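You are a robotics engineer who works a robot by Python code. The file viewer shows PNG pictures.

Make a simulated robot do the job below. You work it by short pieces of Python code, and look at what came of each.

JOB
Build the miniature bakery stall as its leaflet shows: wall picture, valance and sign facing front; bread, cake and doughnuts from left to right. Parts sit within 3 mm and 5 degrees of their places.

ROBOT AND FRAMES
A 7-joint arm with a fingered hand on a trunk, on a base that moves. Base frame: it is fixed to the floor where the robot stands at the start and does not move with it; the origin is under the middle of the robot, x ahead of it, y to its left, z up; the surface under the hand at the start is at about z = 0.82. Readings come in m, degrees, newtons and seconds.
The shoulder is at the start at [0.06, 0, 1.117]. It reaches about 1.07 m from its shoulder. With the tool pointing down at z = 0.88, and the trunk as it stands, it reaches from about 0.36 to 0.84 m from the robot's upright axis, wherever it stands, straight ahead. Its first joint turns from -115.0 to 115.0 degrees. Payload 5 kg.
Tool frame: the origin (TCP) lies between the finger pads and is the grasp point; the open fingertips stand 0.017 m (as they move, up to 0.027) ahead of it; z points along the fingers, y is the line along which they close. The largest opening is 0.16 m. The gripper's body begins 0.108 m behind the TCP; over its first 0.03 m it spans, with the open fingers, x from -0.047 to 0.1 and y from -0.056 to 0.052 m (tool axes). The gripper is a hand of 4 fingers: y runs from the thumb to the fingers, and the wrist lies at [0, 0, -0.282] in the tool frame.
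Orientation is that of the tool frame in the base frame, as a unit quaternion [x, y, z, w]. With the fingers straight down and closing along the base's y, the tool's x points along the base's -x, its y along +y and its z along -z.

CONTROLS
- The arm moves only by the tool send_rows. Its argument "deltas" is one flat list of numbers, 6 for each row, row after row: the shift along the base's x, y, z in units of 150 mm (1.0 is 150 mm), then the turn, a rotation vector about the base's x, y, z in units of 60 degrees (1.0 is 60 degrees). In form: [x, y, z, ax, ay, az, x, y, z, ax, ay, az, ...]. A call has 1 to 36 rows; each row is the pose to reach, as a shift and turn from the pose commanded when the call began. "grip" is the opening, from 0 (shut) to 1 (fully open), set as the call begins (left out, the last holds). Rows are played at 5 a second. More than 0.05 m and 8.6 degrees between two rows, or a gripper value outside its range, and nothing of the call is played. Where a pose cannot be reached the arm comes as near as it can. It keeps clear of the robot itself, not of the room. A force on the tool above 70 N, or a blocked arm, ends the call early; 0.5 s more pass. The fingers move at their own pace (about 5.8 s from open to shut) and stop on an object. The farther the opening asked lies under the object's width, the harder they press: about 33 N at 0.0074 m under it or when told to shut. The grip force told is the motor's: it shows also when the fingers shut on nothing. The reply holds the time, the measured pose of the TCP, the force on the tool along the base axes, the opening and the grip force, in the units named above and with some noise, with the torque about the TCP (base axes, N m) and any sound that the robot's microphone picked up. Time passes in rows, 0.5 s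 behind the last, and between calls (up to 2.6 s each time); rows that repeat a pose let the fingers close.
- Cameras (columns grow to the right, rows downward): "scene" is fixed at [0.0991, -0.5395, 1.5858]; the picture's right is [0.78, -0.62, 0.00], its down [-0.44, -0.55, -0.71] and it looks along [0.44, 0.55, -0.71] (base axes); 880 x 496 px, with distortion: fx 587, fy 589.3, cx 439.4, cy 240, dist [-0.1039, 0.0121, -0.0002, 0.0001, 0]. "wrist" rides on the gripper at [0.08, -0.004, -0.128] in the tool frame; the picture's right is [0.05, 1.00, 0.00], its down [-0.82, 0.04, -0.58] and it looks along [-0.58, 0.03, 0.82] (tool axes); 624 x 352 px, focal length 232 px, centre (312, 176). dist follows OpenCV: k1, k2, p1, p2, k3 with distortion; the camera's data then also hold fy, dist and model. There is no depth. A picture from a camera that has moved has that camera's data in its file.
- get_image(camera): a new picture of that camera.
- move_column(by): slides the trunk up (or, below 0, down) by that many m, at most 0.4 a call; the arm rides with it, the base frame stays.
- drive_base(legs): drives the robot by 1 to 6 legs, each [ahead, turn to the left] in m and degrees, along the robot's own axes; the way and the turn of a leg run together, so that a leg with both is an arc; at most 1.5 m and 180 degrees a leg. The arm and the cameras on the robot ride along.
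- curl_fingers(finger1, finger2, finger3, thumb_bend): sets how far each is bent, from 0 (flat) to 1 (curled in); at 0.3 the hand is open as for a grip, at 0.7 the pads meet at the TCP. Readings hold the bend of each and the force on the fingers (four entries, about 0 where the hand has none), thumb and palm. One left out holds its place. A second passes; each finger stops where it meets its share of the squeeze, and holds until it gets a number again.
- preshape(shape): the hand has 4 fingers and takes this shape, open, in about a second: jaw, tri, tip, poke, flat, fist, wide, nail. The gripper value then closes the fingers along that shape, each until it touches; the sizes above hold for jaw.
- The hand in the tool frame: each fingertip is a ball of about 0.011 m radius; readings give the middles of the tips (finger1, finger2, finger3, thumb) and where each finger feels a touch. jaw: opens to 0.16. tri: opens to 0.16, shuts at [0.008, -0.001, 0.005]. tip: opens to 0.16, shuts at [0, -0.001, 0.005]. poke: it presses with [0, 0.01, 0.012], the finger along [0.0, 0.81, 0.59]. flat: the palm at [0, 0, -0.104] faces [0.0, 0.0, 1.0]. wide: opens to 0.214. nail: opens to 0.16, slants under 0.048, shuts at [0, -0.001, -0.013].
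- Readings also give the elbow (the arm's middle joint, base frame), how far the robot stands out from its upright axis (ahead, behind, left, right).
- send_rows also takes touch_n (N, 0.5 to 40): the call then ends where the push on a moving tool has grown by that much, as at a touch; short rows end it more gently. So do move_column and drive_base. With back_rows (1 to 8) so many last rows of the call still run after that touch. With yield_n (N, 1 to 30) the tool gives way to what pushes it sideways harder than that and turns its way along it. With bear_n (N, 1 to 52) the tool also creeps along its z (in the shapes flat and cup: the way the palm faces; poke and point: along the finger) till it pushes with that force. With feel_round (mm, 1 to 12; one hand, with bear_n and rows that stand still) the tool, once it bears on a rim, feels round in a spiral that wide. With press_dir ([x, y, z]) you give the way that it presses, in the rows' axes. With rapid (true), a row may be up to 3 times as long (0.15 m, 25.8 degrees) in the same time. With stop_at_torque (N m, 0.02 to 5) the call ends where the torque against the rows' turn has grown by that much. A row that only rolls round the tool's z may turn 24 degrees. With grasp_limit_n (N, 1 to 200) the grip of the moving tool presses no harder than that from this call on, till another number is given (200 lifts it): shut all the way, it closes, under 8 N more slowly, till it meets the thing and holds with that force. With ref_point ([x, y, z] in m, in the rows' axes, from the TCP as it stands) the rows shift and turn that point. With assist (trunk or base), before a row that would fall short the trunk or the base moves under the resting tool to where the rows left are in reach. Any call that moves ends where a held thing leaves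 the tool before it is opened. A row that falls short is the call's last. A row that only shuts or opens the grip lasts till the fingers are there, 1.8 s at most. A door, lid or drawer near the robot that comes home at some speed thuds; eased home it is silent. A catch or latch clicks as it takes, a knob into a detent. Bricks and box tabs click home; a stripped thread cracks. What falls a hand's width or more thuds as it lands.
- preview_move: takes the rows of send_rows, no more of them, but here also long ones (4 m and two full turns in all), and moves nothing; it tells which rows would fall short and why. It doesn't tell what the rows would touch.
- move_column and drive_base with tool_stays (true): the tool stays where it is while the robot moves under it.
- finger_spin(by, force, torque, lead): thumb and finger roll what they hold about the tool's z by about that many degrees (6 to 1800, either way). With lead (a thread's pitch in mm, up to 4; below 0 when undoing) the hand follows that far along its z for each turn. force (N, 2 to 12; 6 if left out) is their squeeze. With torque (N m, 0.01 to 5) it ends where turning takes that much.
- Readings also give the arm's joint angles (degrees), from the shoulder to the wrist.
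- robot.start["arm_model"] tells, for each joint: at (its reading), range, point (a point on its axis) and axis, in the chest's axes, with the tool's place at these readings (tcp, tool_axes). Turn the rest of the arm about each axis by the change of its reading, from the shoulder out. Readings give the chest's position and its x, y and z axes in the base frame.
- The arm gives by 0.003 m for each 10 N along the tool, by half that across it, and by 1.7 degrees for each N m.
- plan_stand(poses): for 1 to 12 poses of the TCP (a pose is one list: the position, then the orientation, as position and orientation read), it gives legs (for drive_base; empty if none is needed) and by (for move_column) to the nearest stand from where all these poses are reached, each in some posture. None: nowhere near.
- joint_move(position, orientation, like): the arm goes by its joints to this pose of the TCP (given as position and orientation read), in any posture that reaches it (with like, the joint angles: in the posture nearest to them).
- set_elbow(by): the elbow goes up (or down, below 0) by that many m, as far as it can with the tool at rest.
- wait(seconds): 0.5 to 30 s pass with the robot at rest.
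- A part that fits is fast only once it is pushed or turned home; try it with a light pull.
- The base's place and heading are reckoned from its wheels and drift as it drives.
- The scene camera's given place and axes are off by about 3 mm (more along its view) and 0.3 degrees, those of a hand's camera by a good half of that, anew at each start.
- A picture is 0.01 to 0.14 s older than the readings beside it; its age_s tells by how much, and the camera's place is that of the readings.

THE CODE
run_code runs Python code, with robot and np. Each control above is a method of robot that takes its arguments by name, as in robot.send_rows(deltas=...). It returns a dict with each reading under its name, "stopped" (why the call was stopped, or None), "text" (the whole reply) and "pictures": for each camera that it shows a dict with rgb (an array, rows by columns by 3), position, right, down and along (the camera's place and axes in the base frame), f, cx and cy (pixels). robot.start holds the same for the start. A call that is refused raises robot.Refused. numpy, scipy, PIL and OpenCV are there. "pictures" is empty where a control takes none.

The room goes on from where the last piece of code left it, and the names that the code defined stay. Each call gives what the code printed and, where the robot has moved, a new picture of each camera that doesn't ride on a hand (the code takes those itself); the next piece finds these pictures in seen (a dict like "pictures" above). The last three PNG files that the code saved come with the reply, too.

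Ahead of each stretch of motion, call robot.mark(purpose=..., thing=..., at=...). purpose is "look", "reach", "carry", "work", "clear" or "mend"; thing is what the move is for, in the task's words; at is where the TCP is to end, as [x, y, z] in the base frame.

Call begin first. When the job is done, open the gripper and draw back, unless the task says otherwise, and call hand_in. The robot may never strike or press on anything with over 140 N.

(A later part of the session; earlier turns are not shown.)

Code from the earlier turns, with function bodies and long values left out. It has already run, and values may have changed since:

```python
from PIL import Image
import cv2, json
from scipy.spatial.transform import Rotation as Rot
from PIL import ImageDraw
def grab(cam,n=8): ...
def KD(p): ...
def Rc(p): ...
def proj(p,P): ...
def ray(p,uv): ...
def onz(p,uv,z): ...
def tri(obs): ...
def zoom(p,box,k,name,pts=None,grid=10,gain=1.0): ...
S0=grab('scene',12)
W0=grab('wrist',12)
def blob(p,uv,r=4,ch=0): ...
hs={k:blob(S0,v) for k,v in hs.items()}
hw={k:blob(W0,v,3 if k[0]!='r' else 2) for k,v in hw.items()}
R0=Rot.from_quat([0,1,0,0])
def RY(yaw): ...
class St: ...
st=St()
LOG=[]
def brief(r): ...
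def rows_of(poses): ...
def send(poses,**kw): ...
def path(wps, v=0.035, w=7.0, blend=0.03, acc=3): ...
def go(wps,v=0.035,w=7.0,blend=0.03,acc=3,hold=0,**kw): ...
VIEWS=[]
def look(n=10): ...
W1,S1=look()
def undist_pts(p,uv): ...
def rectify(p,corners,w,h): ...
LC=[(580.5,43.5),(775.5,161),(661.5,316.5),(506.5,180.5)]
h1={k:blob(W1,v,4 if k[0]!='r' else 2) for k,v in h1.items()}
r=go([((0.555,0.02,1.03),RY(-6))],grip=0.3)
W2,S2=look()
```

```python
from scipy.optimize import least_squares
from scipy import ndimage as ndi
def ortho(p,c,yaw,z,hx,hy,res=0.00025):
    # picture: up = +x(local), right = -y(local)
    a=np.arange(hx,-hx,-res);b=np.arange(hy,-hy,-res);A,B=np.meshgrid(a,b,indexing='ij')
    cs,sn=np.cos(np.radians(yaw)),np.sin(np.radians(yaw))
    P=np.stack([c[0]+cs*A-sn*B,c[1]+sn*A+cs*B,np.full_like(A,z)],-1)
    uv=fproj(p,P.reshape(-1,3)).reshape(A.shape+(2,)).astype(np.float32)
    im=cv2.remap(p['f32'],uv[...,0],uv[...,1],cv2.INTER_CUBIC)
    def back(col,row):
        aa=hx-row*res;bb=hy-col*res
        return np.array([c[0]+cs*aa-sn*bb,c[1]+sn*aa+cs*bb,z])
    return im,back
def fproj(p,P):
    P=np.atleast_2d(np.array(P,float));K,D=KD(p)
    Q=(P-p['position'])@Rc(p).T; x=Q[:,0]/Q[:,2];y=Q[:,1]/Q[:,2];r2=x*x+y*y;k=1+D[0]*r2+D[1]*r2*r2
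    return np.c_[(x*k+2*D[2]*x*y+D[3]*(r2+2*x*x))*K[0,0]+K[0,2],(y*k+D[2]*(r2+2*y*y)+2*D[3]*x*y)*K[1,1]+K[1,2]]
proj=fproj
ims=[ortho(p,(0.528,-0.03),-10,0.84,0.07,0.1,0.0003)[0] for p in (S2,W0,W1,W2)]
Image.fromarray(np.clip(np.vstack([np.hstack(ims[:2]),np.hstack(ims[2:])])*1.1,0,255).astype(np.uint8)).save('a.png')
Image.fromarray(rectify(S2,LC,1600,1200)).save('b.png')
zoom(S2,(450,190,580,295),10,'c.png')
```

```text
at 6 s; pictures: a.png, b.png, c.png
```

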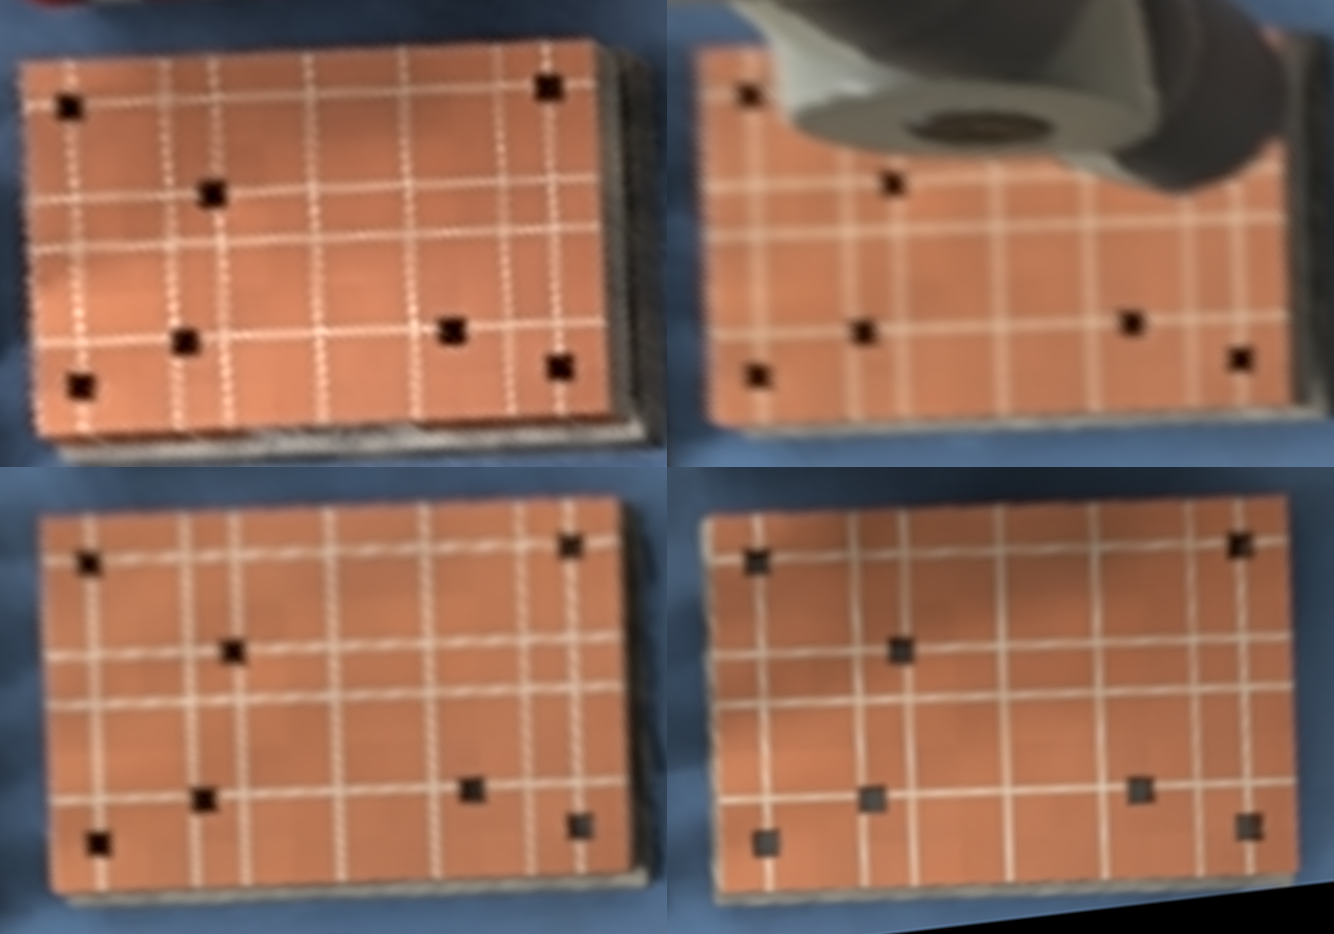

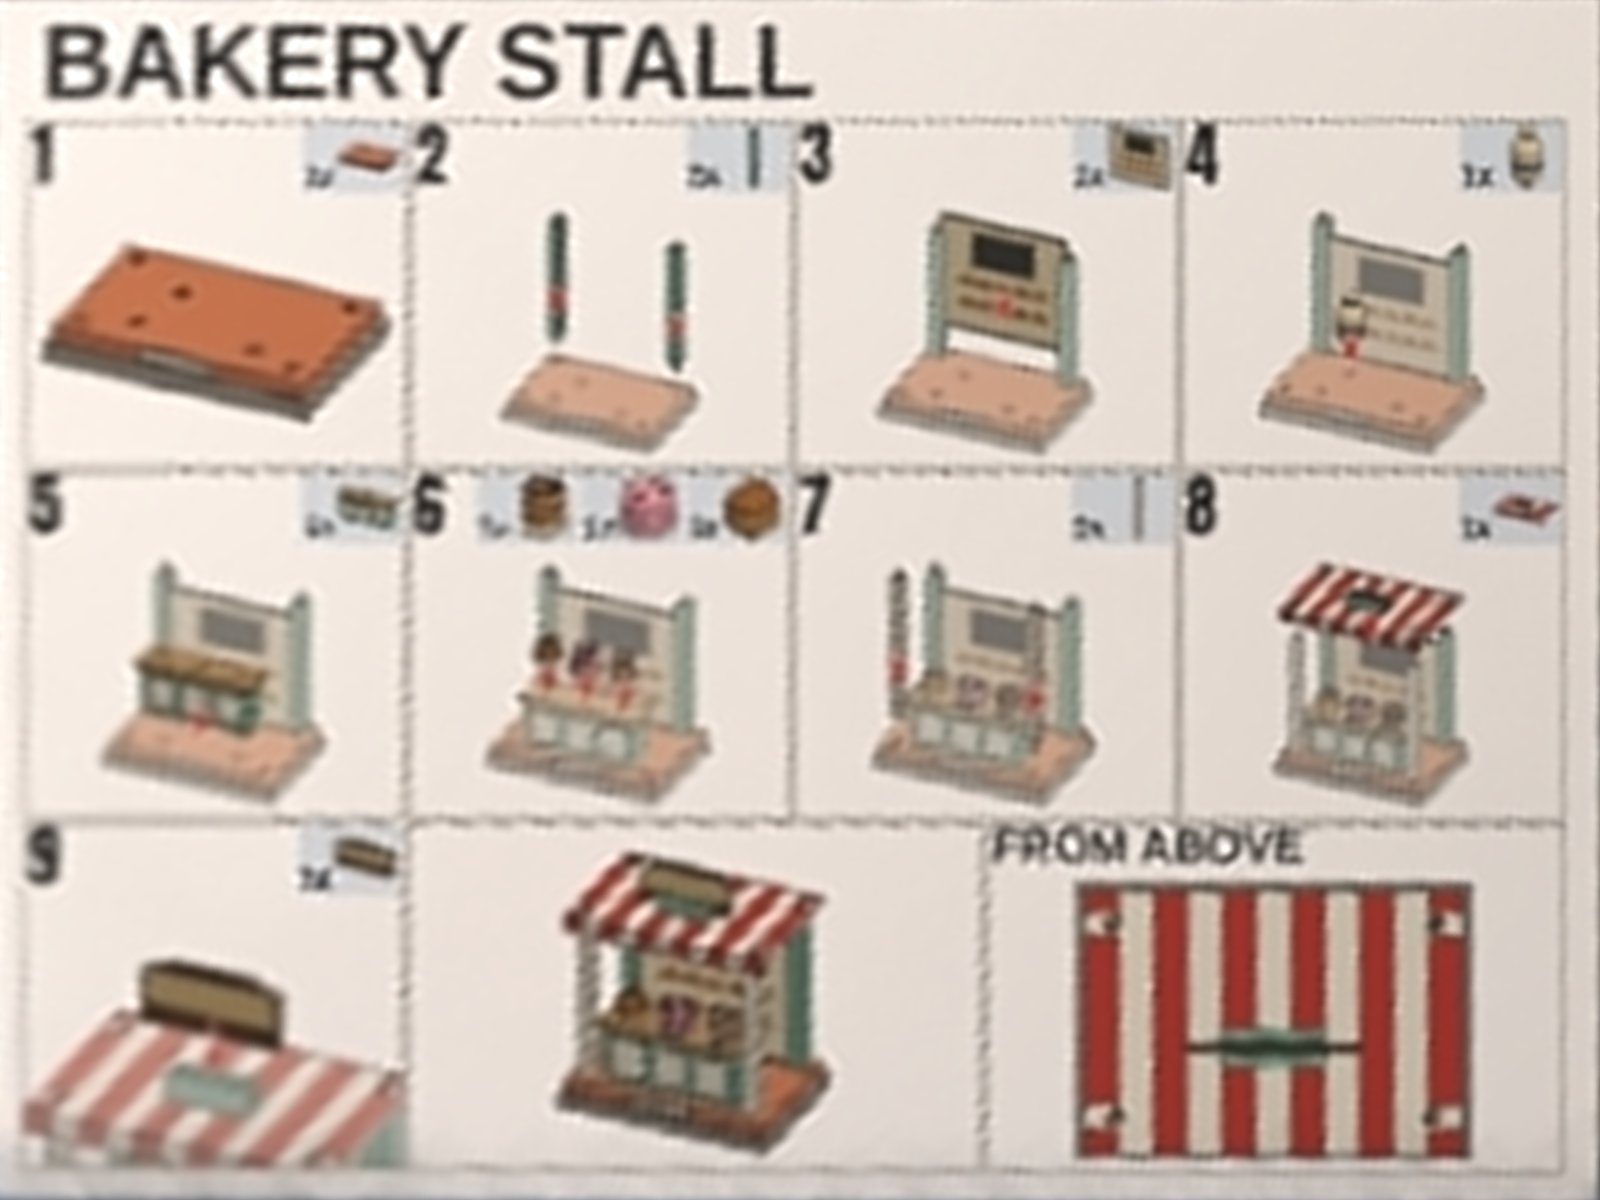

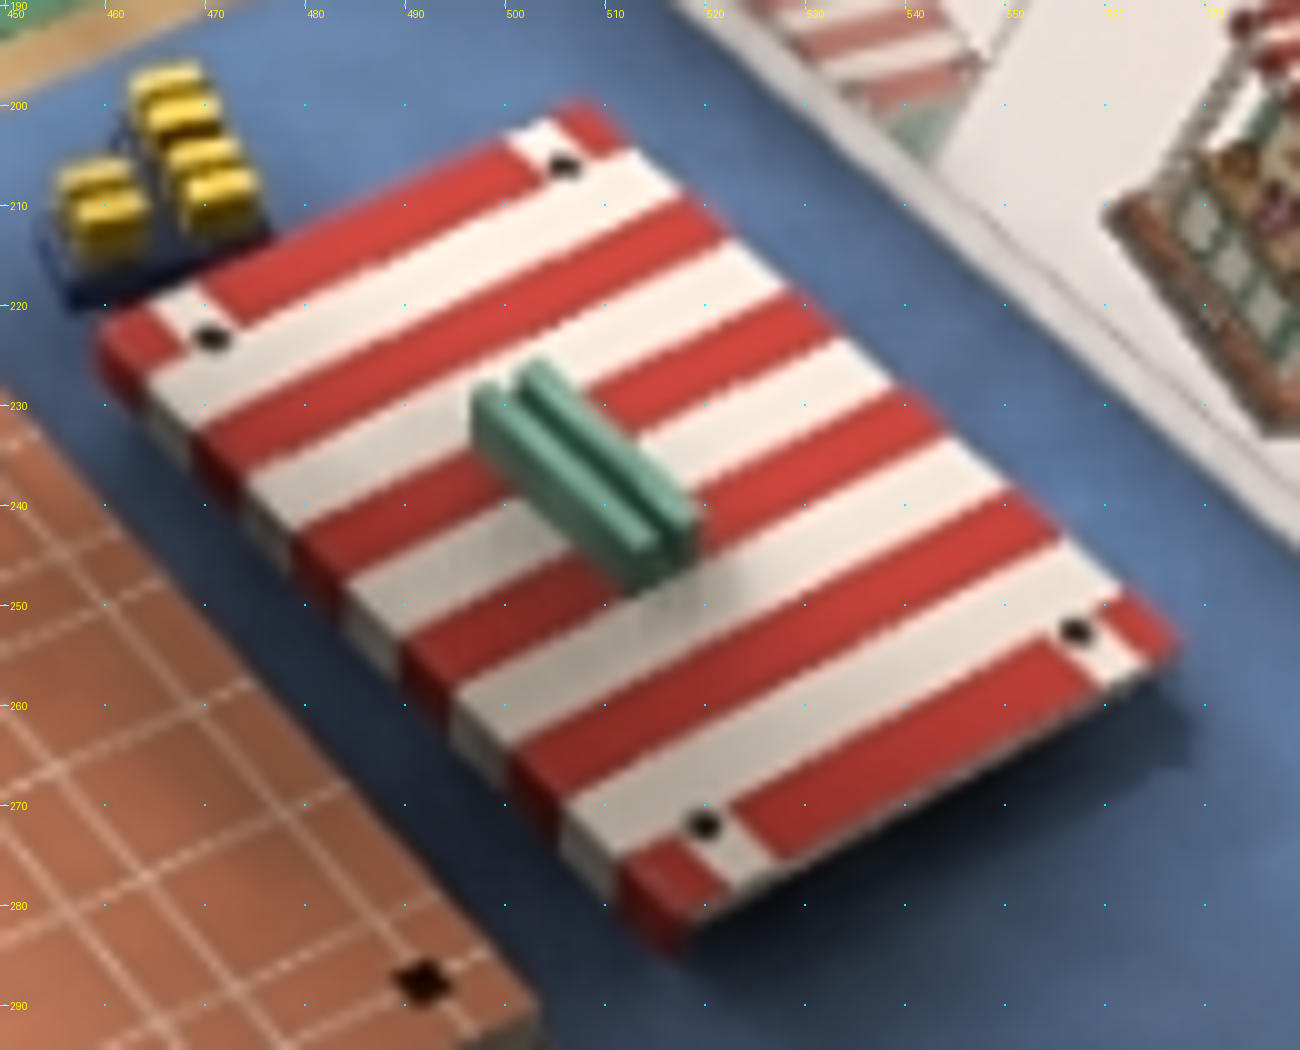

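```python
def blob2(p,uv,r=7,f=None,frac=0.6,k=8):
    a=p['f32'][...,0] if f is None else f(p['f32'])
    g=np.arange(-r*k,r*k+1)/k; X,Y=np.meshgrid(uv[0]+g,uv[1]+g)
    w=ndi.map_coordinates(a,[Y,X],order=3,mode='nearest')
    rr=np.hypot(X-uv[0],Y-uv[1]); bg=np.median(w[rr>r*0.8]); 
    c=np.where(rr<2.5,w,1e9); i=np.unravel_index(c.argmin(),c.shape); lo=w[i]
    lab,_=ndi.label(w<lo+frac*(bg-lo)); m=lab==lab[i]
    return np.array([X[m].mean(),Y[m].mean()])
OBS={}  # (view,point)->(uv,sigma); view 'S' or wrist index
def add(v,k,uv,s=0.15): OBS[(v,k)]=(np.array(uv,float),s)
hs['rBR']=np.array([557.2,252.6])
for k,v in hs.items(): add('S',k,blob2(S2,v,5 if k[0]!='r' else 3),0.12)
for k,v in hw.items(): add(0,k,blob2(W0,v,4 if k[0]!='r' else 2.5),0.15 if k[0]!='r' else .3)
for k,v in h1.items(): add(1,k,blob2(W1,v,6 if k[0]!='r' else 3),0.12 if k[0]!='r' else .2)
h2={'FL':(332.5,33),'FR':(206,20.5),'BL':(324,104.7),'BR':(217.3,95.7),'CL':(304.5,42.3),'CR':(236,35.7),'M':(294.3,80.5),'c1':(97.7,88.3),'c2':(62.3,86.7),'c3':(26.7,85.3),'rFL':(323.7,140.6),'rFR':(228,137.3),'rBL':(321,184.7)}
for k,v in h2.items(): add(2,k,blob2(W2,v,8 if k[0]!='r' else 3.5),0.12 if k[0]!='r' else .2)
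# white post top corners (front-right, front-left, back-right)
add(2,'w1FR',(440.0,16.8),.4);add(2,'w1FL',(458.3,17.8),.4);add(2,'w1BR',(433.7,38.4),.4);add(2,'w1BL',(451.5,39.2),.4)
add(1,'w1FR',(610.5,82.3),.5);add(1,'w1FL',(622.7,83.3),.5);add(1,'w1BR',(600.3,96.2),.5);add(1,'w1BL',(612.3,97.0),.5)
add(2,'w2FR',(423.8,71.3),.4);add(2,'w2FL',(440.3,72),.4);add(2,'w2BR',(419,88.4),.4);add(2,'w2BL',(434.7,89),.4)
add(1,'w2FR',(582.6,117),.5);add(1,'w2FL',(594,117.8),.5);add(1,'w2BR',(573.8,128.8),.5);add(1,'w2BL',(584.8,129.5),.5)
add('S','w1FR',(374.1,181.8),.4);add('S','w1FL',(369.8,177.7),.4);add('S','w1BR',(379.3,179.4),.4)
add('S','w2FR',(391.5,174.6),.4);add('S','w2FL',(387.5,170.6),.4);add('S','w2BR',(396.8,172.2),.4)
def adj(p,d):
    q=dict(p); R=Rc(p)
    q['position']=np.array(p['position'])+d[:3]@R
    R2=Rot.from_rotvec(d[3:6]).as_matrix()@R
    q['right'],q['down'],q['along']=R2
    return q
CAL={'S':np.zeros(6),'W':np.zeros(6),'v':{},'pts':{}}
def cS(p): return adj(p,CAL['S'])
def cW(p,i=None):
    q=dict(p); q['cx']=311.5;q['cy']=175.5
    return adj(q,CAL['W']+(CAL['v'].get(i,0) if i is not None else 0))
GROUPS=[['FL','FR','BL','BR','CL','CR','M'],['c1','c2','c3']]
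def BA(sv=(0.0003,0.1),verbose=True):
    names=sorted({k for v,k in OBS}); names=[k for k in names if sum(1 for v,kk in OBS if kk==k)>1]
    vs=sorted({v for v,k in OBS if v!='S'})
    cam0=lambda v: cS(S2) if v=='S' else cW(VIEWS[v][0])
    X0=np.array([tri([(cam0(v),o[0]) for (v,kk),o in OBS.items() if kk==k])[0] for k in names])
    idx={k:i for i,k in enumerate(names)}
    by={v:[(idx[k],o[0],o[1],k) for (vv,k),o in OBS.items() if vv==v and k in idx] for v in ['S']+vs}
    def unpack(x):
        CAL['S']=x[:6];CAL['W']=x[6:12];CAL['v']={v:x[12+6*i:18+6*i] for i,v in enumerate(vs)}
        return x[12+6*len(vs):].reshape(-1,3)
    def res(x):
        X=unpack(x);out=[]
        for v,l in by.items():
            c=cS(S2) if v=='S' else cW(VIEWS[v][0],v)
            out.append(((fproj(c,X[[a[0] for a in l]])-np.array([a[1] for a in l]))/np.array([a[2] for a in l])[:,None]).ravel())
        out.append(x[:6]/np.r_[.003,.003,.005,[np.radians(.3)]*3]);out.append(x[6:12]/np.r_[.0017,.0017,.0025,[np.radians(.18)]*3])
        for v in vs: out.append(CAL['v'][v]/np.r_[[sv[0]]*3,[np.radians(sv[1])]*3])
        for g in GROUPS:
            z=X[[idx[k] for k in g if k in idx],2]; out.append((z-z.mean())/0.0001)
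        return np.concatenate(out)
    s=least_squares(res,np.r_[np.zeros(12+6*len(vs)),X0.ravel()],x_scale=0.001,loss='soft_l1',f_scale=2)
    X=unpack(s.x); sd=np.sqrt(np.diag(np.linalg.inv(s.jac.T@s.jac)))
    CAL['pts']={k:X[i].copy() for k,i in idx.items()}
    f=lambda d:(np.round(d[:3]*1e3,2),np.round(np.degrees(d[3:6]),2))
    print('cost',s.cost,'n',len(s.fun)-len(s.x));print('S',*f(CAL['S']),'+-',*f(sd[:6]));print('W',*f(CAL['W']),'+-',*f(sd[6:12]))
    if verbose:
        for v in vs: print(v,*f(CAL['v'][v]))
        sdp=sd[12+6*len(vs):].reshape(-1,3)
        for k,i in idx.items():
            if verbose is True or k in verbose:
                e=[np.linalg.norm(fproj(cS(S2) if v=='S' else cW(VIEWS[v][0],v),X[i])[0]-o[0]) for (v,kk),o in OBS.items() if kk==k]
                print(k,X[i],np.round(sdp[i]*1e3,1),'max px',round(max(e),2))
BA()
P=CAL['pts']
for a,b in [('FL','FR'),('BL','BR'),('BL','FL'),('BR','FR'),('CL','CR'),('c1','c3'),('rFL','rFR'),('rBL','rFL'),('w1FL','w1FR'),('w2FR','w1FR')]:
    d=P[a]-P[b];print(a,b,np.linalg.norm(d),np.degrees(np.arctan2(d[1],d[0])))
```

```text
cost 48.9166746360372 n 86
S [ 3.17  0.47 -3.66] [-0.02 -0.07 -0.16] +- [2.22 1.96 2.45] [0.1  0.12 0.12]
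W [ 1.06 -0.43 -0.19] [ 0.07 -0.05  0.06] +- [1.65 1.55 2.23] [0.12 0.09 0.1 ]
0 [-0.01 -0.06  0.11] [0.   0.09 0.05]
1 [ 0.07  0.04 -0.28] [ 0.05 -0.01 -0.06]
2 [-0.03  0.01  0.15] [-0.03 -0.09  0.03]
BL [0.5815 0.0371 0.8418] [2.  1.8 2.1] max px 0.14
BR [ 0.5618 -0.1057  0.8418] [2.  1.7 2.1] max px 0.08
CL [0.5058 0.0152 0.8418] [2.  1.8 2.1] max px 0.06
CR [ 0.4948 -0.0642  0.8418] [2.  1.7 2.1] max px 0.12
FL [0.4985 0.0487 0.8417] [2.  1.8 2.1] max px 0.08
FR [ 0.4784 -0.0943  0.8418] [2.  1.7 2.1] max px 0.06
M [ 0.5483 -0.0007  0.8418] [2.  1.7 2.1] max px 0.11
c1 [ 0.5347 -0.224   0.8818] [1.9 1.7 2.1] max px 0.17
c2 [ 0.5309 -0.2638  0.8818] [2.  1.7 2.1] max px 0.09
c3 [ 0.5275 -0.3037  0.8818] [2.  1.7 2.1] max px 0.12
rBL [0.714  0.0281 0.8581] [2.1 1.8 2.4] max px 3.07
rBR [ 0.7068 -0.1179  0.8402] [2.3 1.8 2.6] max px 0.43
rFL [0.6374 0.035  0.8395] [2.1 1.8 2.3] max px 0.16
rFR [ 0.6242 -0.1086  0.8396] [2.  1.7 2.2] max px 0.13
w1BL [0.4971 0.1228 0.9691] [1.9 1.9 2.3] max px 0.02
w1BR [0.4959 0.1102 0.9691] [1.9 1.9 2.2] max px 0.43
w1FL [0.4847 0.1238 0.9687] [1.9 1.9 2.2] max px 0.49
w1FR [0.4835 0.1112 0.969 ] [1.9 1.9 2.2] max px 1.03
w2BL [0.5311 0.1197 0.9688] [2.  1.9 2.3] max px 0.05
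w2BR [0.5299 0.1073 0.9688] [2.  1.9 2.3] max px 0.44
w2FL [0.5186 0.1208 0.9687] [2.  1.9 2.3] max px 0.45
w2FR [0.5175 0.1081 0.9689] [1.9 1.9 2.2] max px 0.6
FL FR 0.14440130230567422 82.01877691942288
BL BR 0.14424116222570194 82.12945290936432
BL FL 0.08386075842211287 -7.908247399407991
BR FR 0.08413974016716037 -7.799260116081359
CL CR 0.0801541423368828 82.09315288333259
c1 c3 0.0799678747691897 84.8776066815083
rFL rFR 0.14426629446814207 84.73031543972864
rBL rFL 0.07905343607028317 -5.175474954889597
w1FL w1FR 0.012701269416291657 84.74045669794288
w2FR w1FR 0.03409365474577289 -5.23262858987604
at 6 s; pictures: none, as the robot has not moved
```

```python
del OBS[('S','rBL')]; add('S','rBL',(505.9,206.1),.25); add(2,'rBL',(321,184.7),.25)
# nominal camera in the tool frame
for W,S in VIEWS:
    p,R=W['cmd']; print(R.inv().apply(W['position']-p),R.inv().apply(W['right']),R.inv().apply(W['along']), W['read']['fingertips'])
CT=np.mean([W['cmd'][1].inv().apply(W['position']-W['cmd'][0]) for W,S in VIEWS],0)
CR=Rot.from_matrix([W['cmd'][1].inv().as_matrix()@Rc(W).T for W,S in VIEWS]).mean()
def toolpose(W):
    R=Rot.from_matrix(Rc(W).T)*CR.inv(); return W['position']-R.apply(CT),R
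def sil(c,C,r,n=40):
    d=C-c['position'];L=np.linalg.norm(d);d/=L;a=np.cross(d,c['down']);a/=np.linalg.norm(a);b=np.cross(d,a);t=np.linspace(0,2*np.pi,n,endpoint=False)
    s=r/L;return fproj(c,c['position']+d*np.sqrt(1-s*s)+s*(np.outer(np.cos(t),a)+np.outer(np.sin(t),b)))
p,R=toolpose(W2);c=cW(W2)
zoom(W2,(220,120,400,200),8,'a.png',pts=np.vstack([sil(c,p+R.apply(W2['read']['fingertips'][i]),0.011) for i in (1,3)]),gain=1.6)
p,R=toolpose(W0);c=cW(W0)
pts=np.vstack([sil(c,p+R.apply(t),0.011) for t in [[0.03, 0.0903, 0.0065], [0, 0.0903, 0.0065], [-0.03, 0.0903, 0.0065], [0, -0.093, 0.004]]])
zoom(W0,(400,90,520,220),8,'b.png',pts=pts,gain=1.8)
zoom(W0,(120,115,220,200),8,'c.png',pts=pts,gain=1.8)
```

```text
[ 0.0798 -0.004  -0.1286] [0.0508 0.9987 0.0004] [-0.5764  0.029   0.8167] [[0.0302, 0.0906, 0.0073], [-0.0003, 0.0899, 0.0065], [-0.0297, 0.0894, 0.0066], [-0.0003, -0.0925, 0.0029]]
[ 0.0803 -0.0042 -0.1273] [0.0551 0.9985 0.0029] [-0.5783  0.0296  0.8153] [[0.0295, 0.1224, -0.0133], [0.0, 0.0282, 0.0053], [-0.0303, 0.1216, -0.0134], [-0.0006, -0.0363, 0.0027]]
[ 0.0798 -0.0042 -0.1282] [0.0479 0.9989 0.001 ] [-0.5792  0.0269  0.8148] [[0.0305, 0.1214, -0.0111], [-0.0002, 0.0349, 0.0063], [-0.0293, 0.1216, -0.0125], [0.0002, -0.0371, 0.0039]]
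at 6 s; pictures: a.png, b.png, c.png
```

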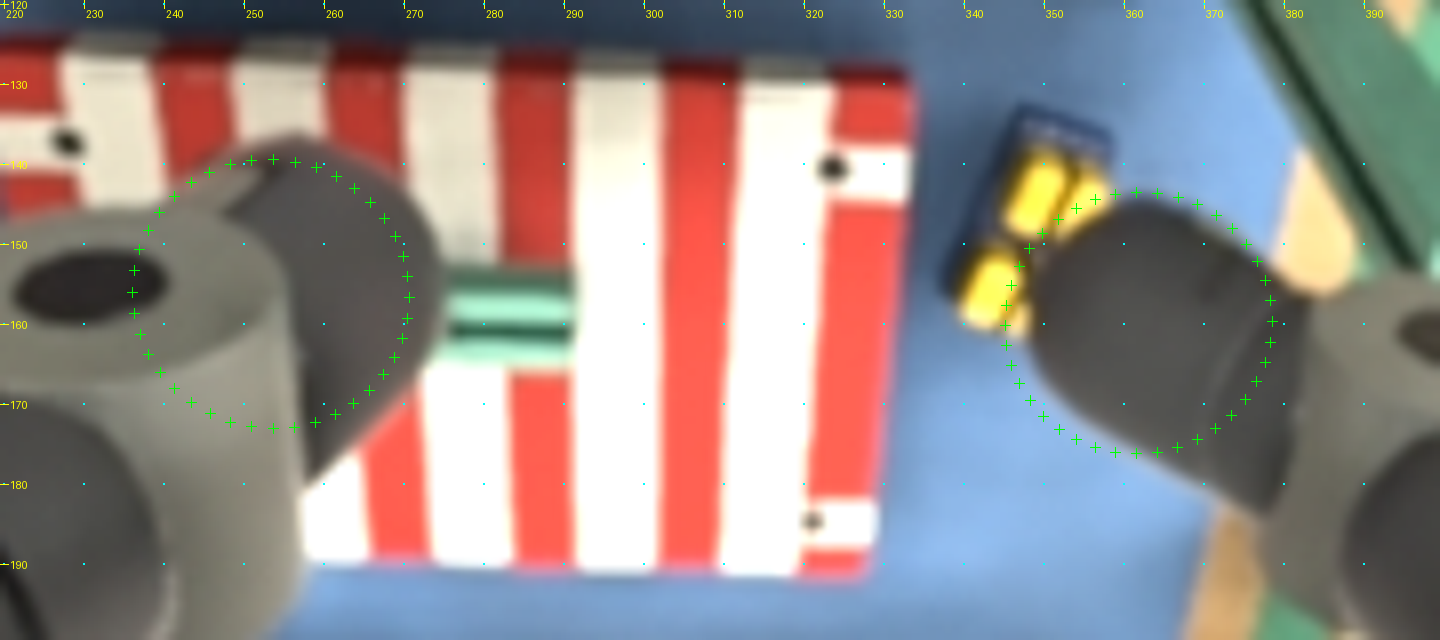

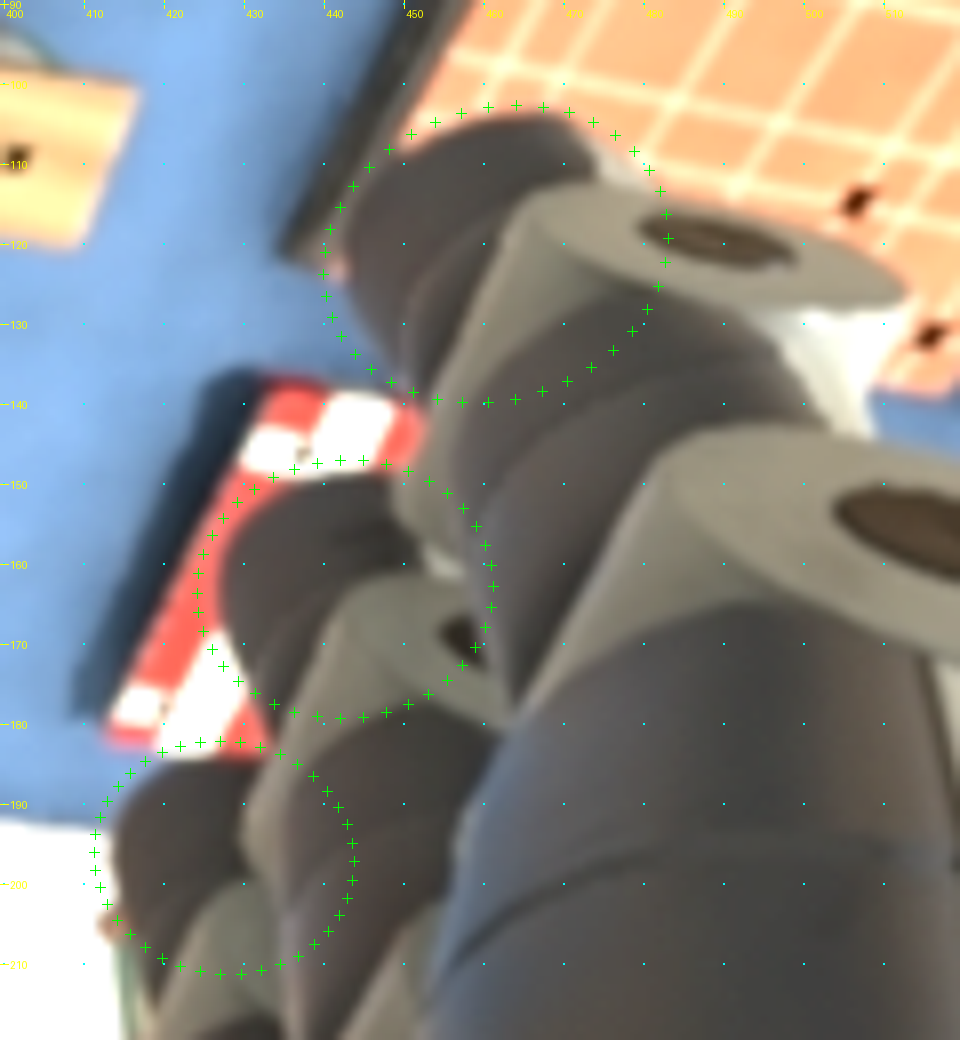

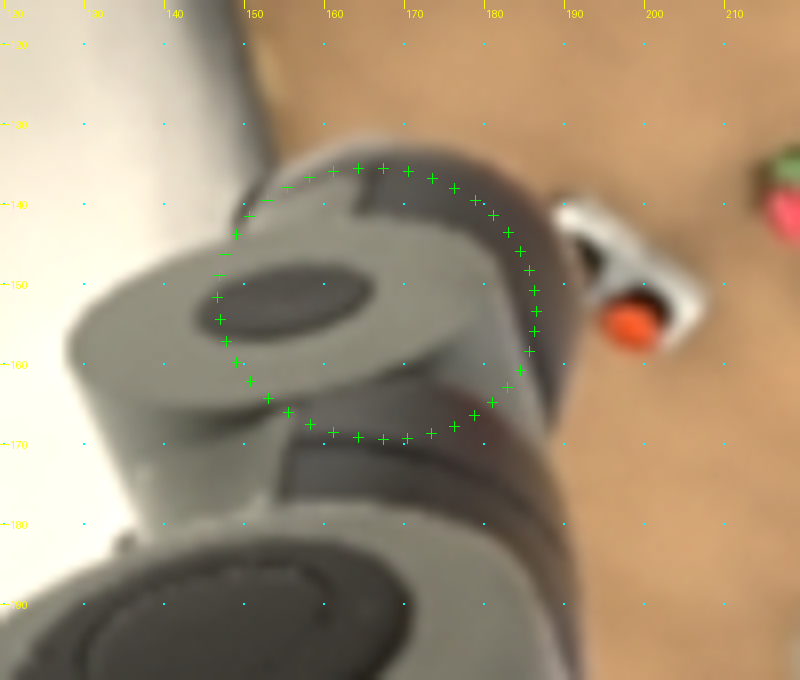

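```python
TIPS=np.array([[0,0.0349,0.006],[0,-0.0371,0.004],[0,0.0903,0.0065],[0,-0.093,0.004]])
p,R=toolpose(W2);TIPW=p+R.apply(TIPS);TIPUV=fproj(cW(W2),TIPW)+[2.0,0.1]
import inspect
EXTRA=[lambda X,idx:((fproj(cW(W2),TIPW)-TIPUV)/0.8).ravel(),
 lambda X,idx:np.array([np.linalg.norm(X[idx[a]]-X[idx[b]])-L for a,b,L in [('FL','FR',.144),('BL','BR',.144),('rFL','rFR',.144),('CL','CR',.08),('c1','c3',.08)]])/0.0002]
def BA(sv=(0.0003,0.1),verbose=True):
    names=sorted({k for v,k in OBS}); names=[k for k in names if sum(1 for v,kk in OBS if kk==k)>1]
    vs=sorted({v for v,k in OBS if v!='S'})
    cam0=lambda v: cS(S2) if v=='S' else cW(VIEWS[v][0])
    X0=np.array([tri([(cam0(v),o[0]) for (v,kk),o in OBS.items() if kk==k])[0] for k in names])
    idx={k:i for i,k in enumerate(names)}
    by={v:[(idx[k],o[0],o[1],k) for (vv,k),o in OBS.items() if vv==v and k in idx] for v in ['S']+vs}
    def unpack(x):
        CAL['S']=x[:6];CAL['W']=x[6:12];CAL['v']={v:x[12+6*i:18+6*i] for i,v in enumerate(vs)}
        return x[12+6*len(vs):].reshape(-1,3)
    def res(x):
        X=unpack(x);out=[]
        for v,l in by.items():
            c=cS(S2) if v=='S' else cW(VIEWS[v][0],v)
            out.append(((fproj(c,X[[a[0] for a in l]])-np.array([a[1] for a in l]))/np.array([a[2] for a in l])[:,None]).ravel())
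        out.append(x[:6]/np.r_[.003,.003,.005,[np.radians(.3)]*3]);out.append(x[6:12]/np.r_[.0017,.0017,.0025,[np.radians(.18)]*3])
        for v in vs: out.append(CAL['v'][v]/np.r_[[sv[0]]*3,[np.radians(sv[1])]*3])
        for g in GROUPS:
            z=X[[idx[k] for k in g if k in idx],2]; out.append((z-z.mean())/0.0001)
        for e in EXTRA: out.append(e(X,idx))
        return np.concatenate(out)
    s=least_squares(res,np.r_[np.zeros(12+6*len(vs)),X0.ravel()],x_scale=0.001,loss='soft_l1',f_scale=2)
    X=unpack(s.x); sd=np.sqrt(np.diag(np.linalg.inv(s.jac.T@s.jac)))
    CAL['pts']={k:X[i].copy() for k,i in idx.items()}
    f=lambda d:(np.round(d[:3]*1e3,2),np.round(np.degrees(d[3:6]),2))
    print('cost',s.cost,'n',len(s.fun)-len(s.x));print('S',*f(CAL['S']),'+-',*f(sd[:6]));print('W',*f(CAL['W']),'+-',*f(sd[6:12]))
    if verbose:
        for v in vs: print(v,*f(CAL['v'][v]))
        sdp=sd[12+6*len(vs):].reshape(-1,3)
        for k,i in idx.items():
            if verbose is True or k in verbose:
                e=[np.linalg.norm(fproj(cS(S2) if v=='S' else cW(VIEWS[v][0],v),X[i])[0]-o[0]) for (v,kk),o in OBS.items() if kk==k]
                print(k,X[i],np.round(sdp[i]*1e3,1),'max px',round(max(e),2))
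GROUPS.append(['w1FR','w1FL','w1BR','w1BL','w2FR','w2FL','w2BR','w2BL'])
BA()
P=CAL['pts']
w1=np.mean([P['w1'+k] for k in('FR','FL','BR','BL')],0);w2=np.mean([P['w2'+k] for k in('FR','FL','BR','BL')],0)
print(w1,w2,w1+2*(w2-w1),w1+3*(w2-w1))
def Rz(y): return Rot.from_euler('z',y,degrees=True)
def box_edges(c,R,lo,hi):
    V=np.array([[x,y,z] for x in(lo[0],hi[0]) for y in(lo[1],hi[1]) for z in(lo[2],hi[2])]);V=np.array(c)+R.apply(V)
    return [(V[i],V[j]) for i in range(8) for j in range(i) if bin(i^j).count('1')==1]
def over(c,box,k,name,edges,gain=1.0,grid=10):
    im=zoom(c,box,k,None,gain=gain,grid=grid);d=ImageDraw.Draw(im)
    for a,b in edges:
        uv=(fproj(c,np.linspace(a,b,6))-box[:2]+.5)*k
        d.line([tuple(x) for x in uv],fill='magenta')
    if name: im.save(name)
    return im
E=[]
for i in range(4):
    E+=box_edges(w1+i*Rz(-5.2).apply([.034,0,0]),Rz(-5.2),(-.006 if i<2 else -.007,-.006,-.14),(.006 if i<2 else .007,.006,0))
over(cW(W2,2),(355,0,470,170),8,'a.png',E,1.2);over(cS(S2),(360,145,445,255),12,'b.png',E)
```

```text
cost 20.477382884194753 n 107
S [ 2.87  1.15 -4.28] [-0.02 -0.13 -0.12] +- [1.78 1.61 1.05] [0.1  0.11 0.11]
W [-0.2  -0.42 -0.13] [ 0.05 -0.04  0.08] +- [0.37 0.4  0.57] [0.12 0.08 0.09]
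0 [ 0.05 -0.05  0.1 ] [0.01 0.06 0.03]
1 [ 0.08  0.07 -0.42] [ 0.05 -0.02 -0.06]
2 [-0.09 -0.02  0.27] [-0.05 -0.07  0.06]
BL [0.5811 0.0355 0.8423] [0.7 0.5 0.7] max px 0.12
BR [ 0.5614 -0.1071  0.8423] [0.7 0.5 0.7] max px 0.07
CL [0.5055 0.0136 0.8423] [0.7 0.5 0.7] max px 0.06
CR [ 0.4945 -0.0657  0.8423] [0.7 0.5 0.7] max px 0.11
FL [0.4981 0.047  0.8423] [0.7 0.5 0.7] max px 0.07
FR [ 0.4782 -0.0957  0.8423] [0.7 0.5 0.7] max px 0.05
M [ 0.5479 -0.0022  0.8423] [0.7 0.5 0.7] max px 0.1
c1 [ 0.5345 -0.2253  0.8823] [0.6 0.4 0.7] max px 0.18
c2 [ 0.5307 -0.265   0.8822] [0.7 0.4 0.7] max px 0.09
c3 [ 0.5274 -0.3049  0.8823] [0.7 0.5 0.7] max px 0.1
rBL [0.72   0.0268 0.8412] [1.1 0.7 1.3] max px 0.08
rBR [ 0.7065 -0.1192  0.8406] [1.3 0.8 1.4] max px 0.56
rFL [0.6369 0.0334 0.8401] [0.8 0.5 0.8] max px 0.13
rFR [ 0.6238 -0.11    0.8401] [0.7 0.5 0.8] max px 0.11
w1BL [0.4968 0.121  0.9693] [0.6 0.6 0.8] max px 0.13
w1BR [0.4957 0.1085 0.9693] [0.6 0.6 0.8] max px 0.46
w1FL [0.4844 0.1218 0.9693] [0.6 0.6 0.8] max px 0.47
w1FR [0.4833 0.1094 0.9693] [0.6 0.6 0.8] max px 0.89
w2BL [0.5306 0.1178 0.9693] [0.7 0.6 0.8] max px 0.08
w2BR [0.5295 0.1054 0.9693] [0.7 0.6 0.8] max px 0.53
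w2FL [0.5182 0.1188 0.9693] [0.7 0.6 0.8] max px 0.41
w2FR [0.5171 0.1063 0.9693] [0.6 0.6 0.8] max px 0.5
[0.49   0.1152 0.9693] [0.5239 0.1121 0.9693] [0.5577 0.109  0.9693] [0.5915 0.1059 0.9693]
at 6 s; pictures: a.png, b.png
```

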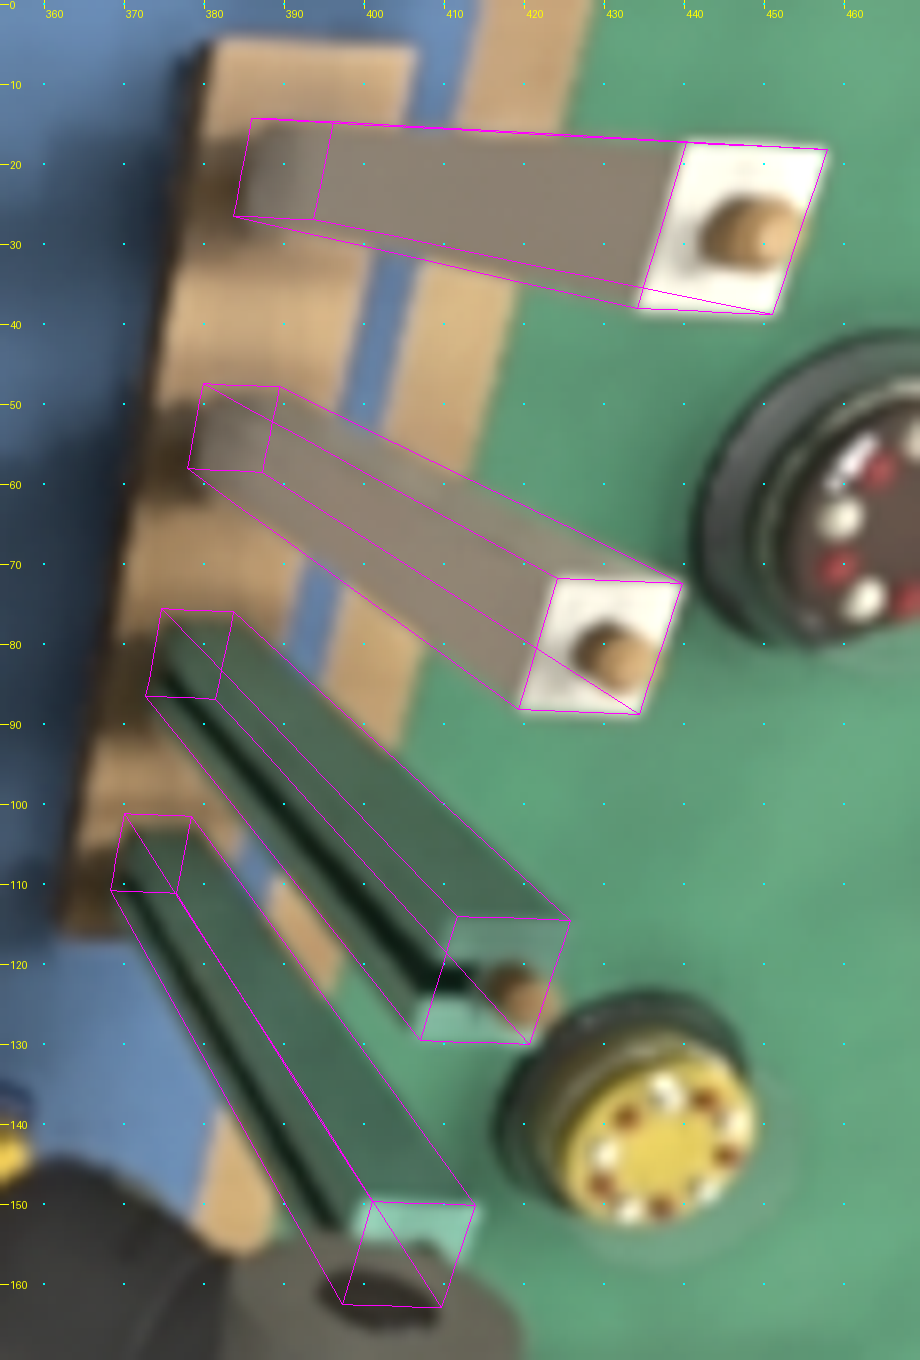

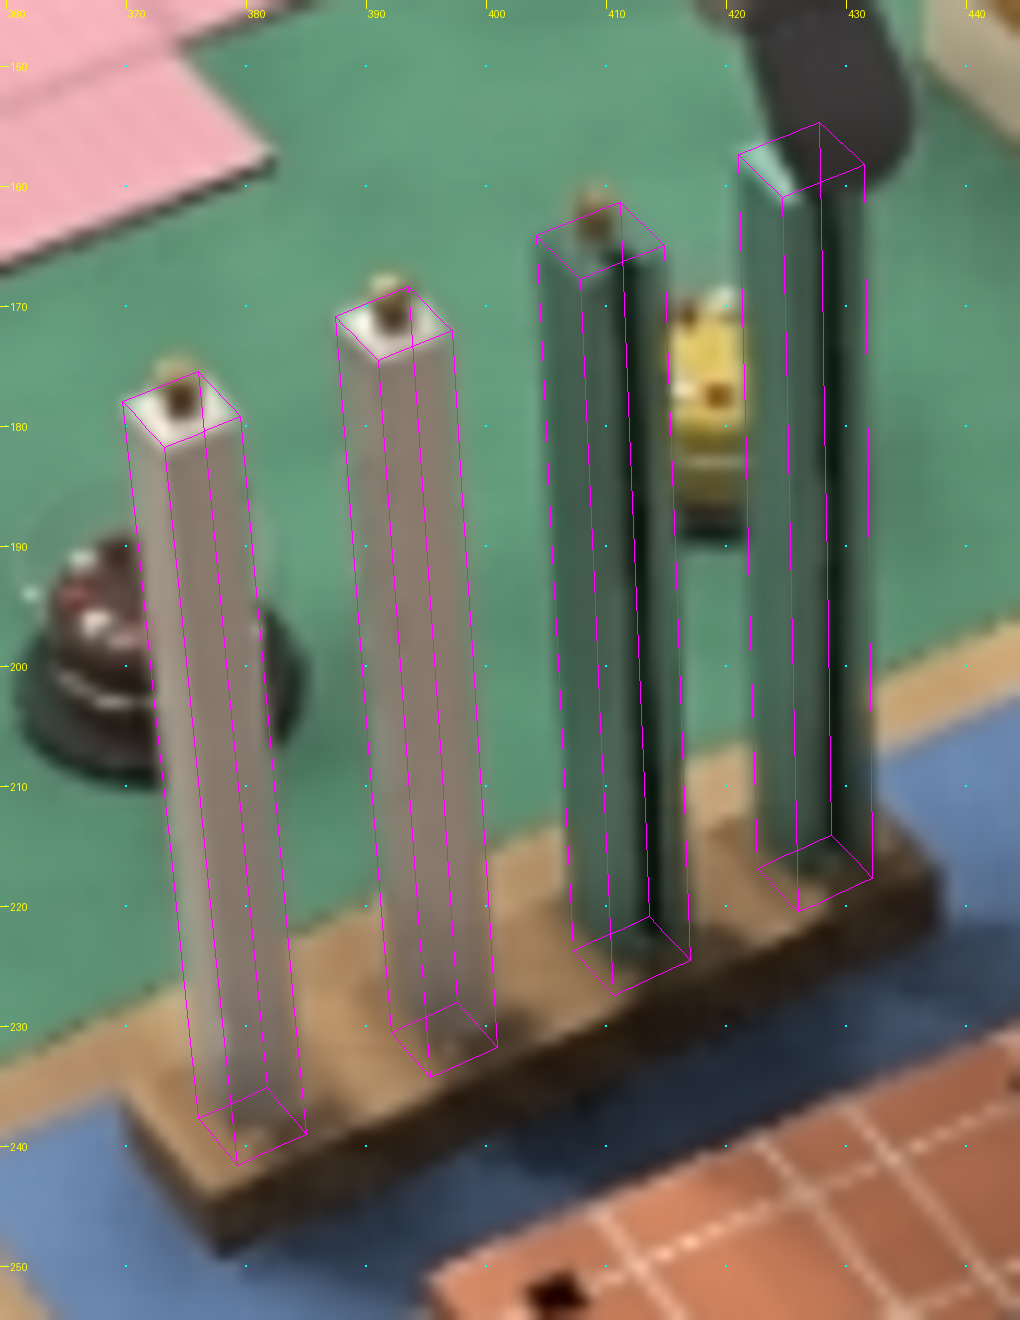

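```python
def intool(W,uv,x):
    p,R=toolpose(W);c=cW(W);o=R.inv().apply(c['position']-p);d=R.inv().apply(ray(c,uv)[0]);return o+d*(x-o[0])/d[0]
for n,uv,x in [('f2 dip',(402,162),.0115),('f2 pip',(454,208.5),.0125),('f1 dip',(544,131.5),.0415),('f1 pip',(544,164),.0425),('th dip',(231,155.5),.0135),('th pip',(156,194.5),.0145)]:
    print(n,intool(W2,uv,x))
G4=np.array([0.5915,0.1055,0.9693]);G3=np.array([0.5577,0.1086,0.9693])
r=go([((0.5915,0.1065,1.005),RY(-5.2))],grip=0.22,hold=1)
W3,S3=look()
print(toolpose(W3)[0],st.last['fingertips'])
E=[]
for i in range(4):
    E+=box_edges(w1+i*Rz(-5.2).apply([.034,0,0]),Rz(-5.2),(-.006 if i<2 else -.007,-.006,-.134),(.006 if i<2 else .007,.006,0))
over(cW(W3),(260,0,370,190),7,'a.png',E,1.2);zoom(W3,(0,0,624,352),2,'b.png',grid=50,gain=1.2);zoom(W3,(280,85,340,165),14,'c.png',gain=1.2)
```

```text
f2 dip [ 0.0115  0.0517 -0.0134]
f2 pip [ 0.0125  0.0621 -0.0526]
f1 dip [ 0.0415  0.1023 -0.031 ]
f1 pip [ 0.0425  0.0757 -0.0619]
th dip [ 0.0135 -0.045  -0.0182]
th pip [ 0.0145 -0.0658 -0.0537]
t 7.2 stop None pos [0.5914, 0.1065, 1.0043] zyx [-5.16  0.12 -0.11] F [0.1, -0.7, -0.5] T [0.02, 0.01, -0.03] w 0.0336 ff 0.2 [0.1, 0.1, 0.0, 0.1, 0.0, 0.0]
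   > joints allow a turn about the tool's z of: [360.0, -100.0]
[0.5921 0.1067 1.0052] [[0.0303, 0.1237, -0.0151], [-0.0004, 0.0281, 0.006], [-0.0302, 0.1236, -0.0156], [0.0001, -0.0293, 0.0032]]
at 7 s; pictures: scene, a.png, b.png, c.png
```

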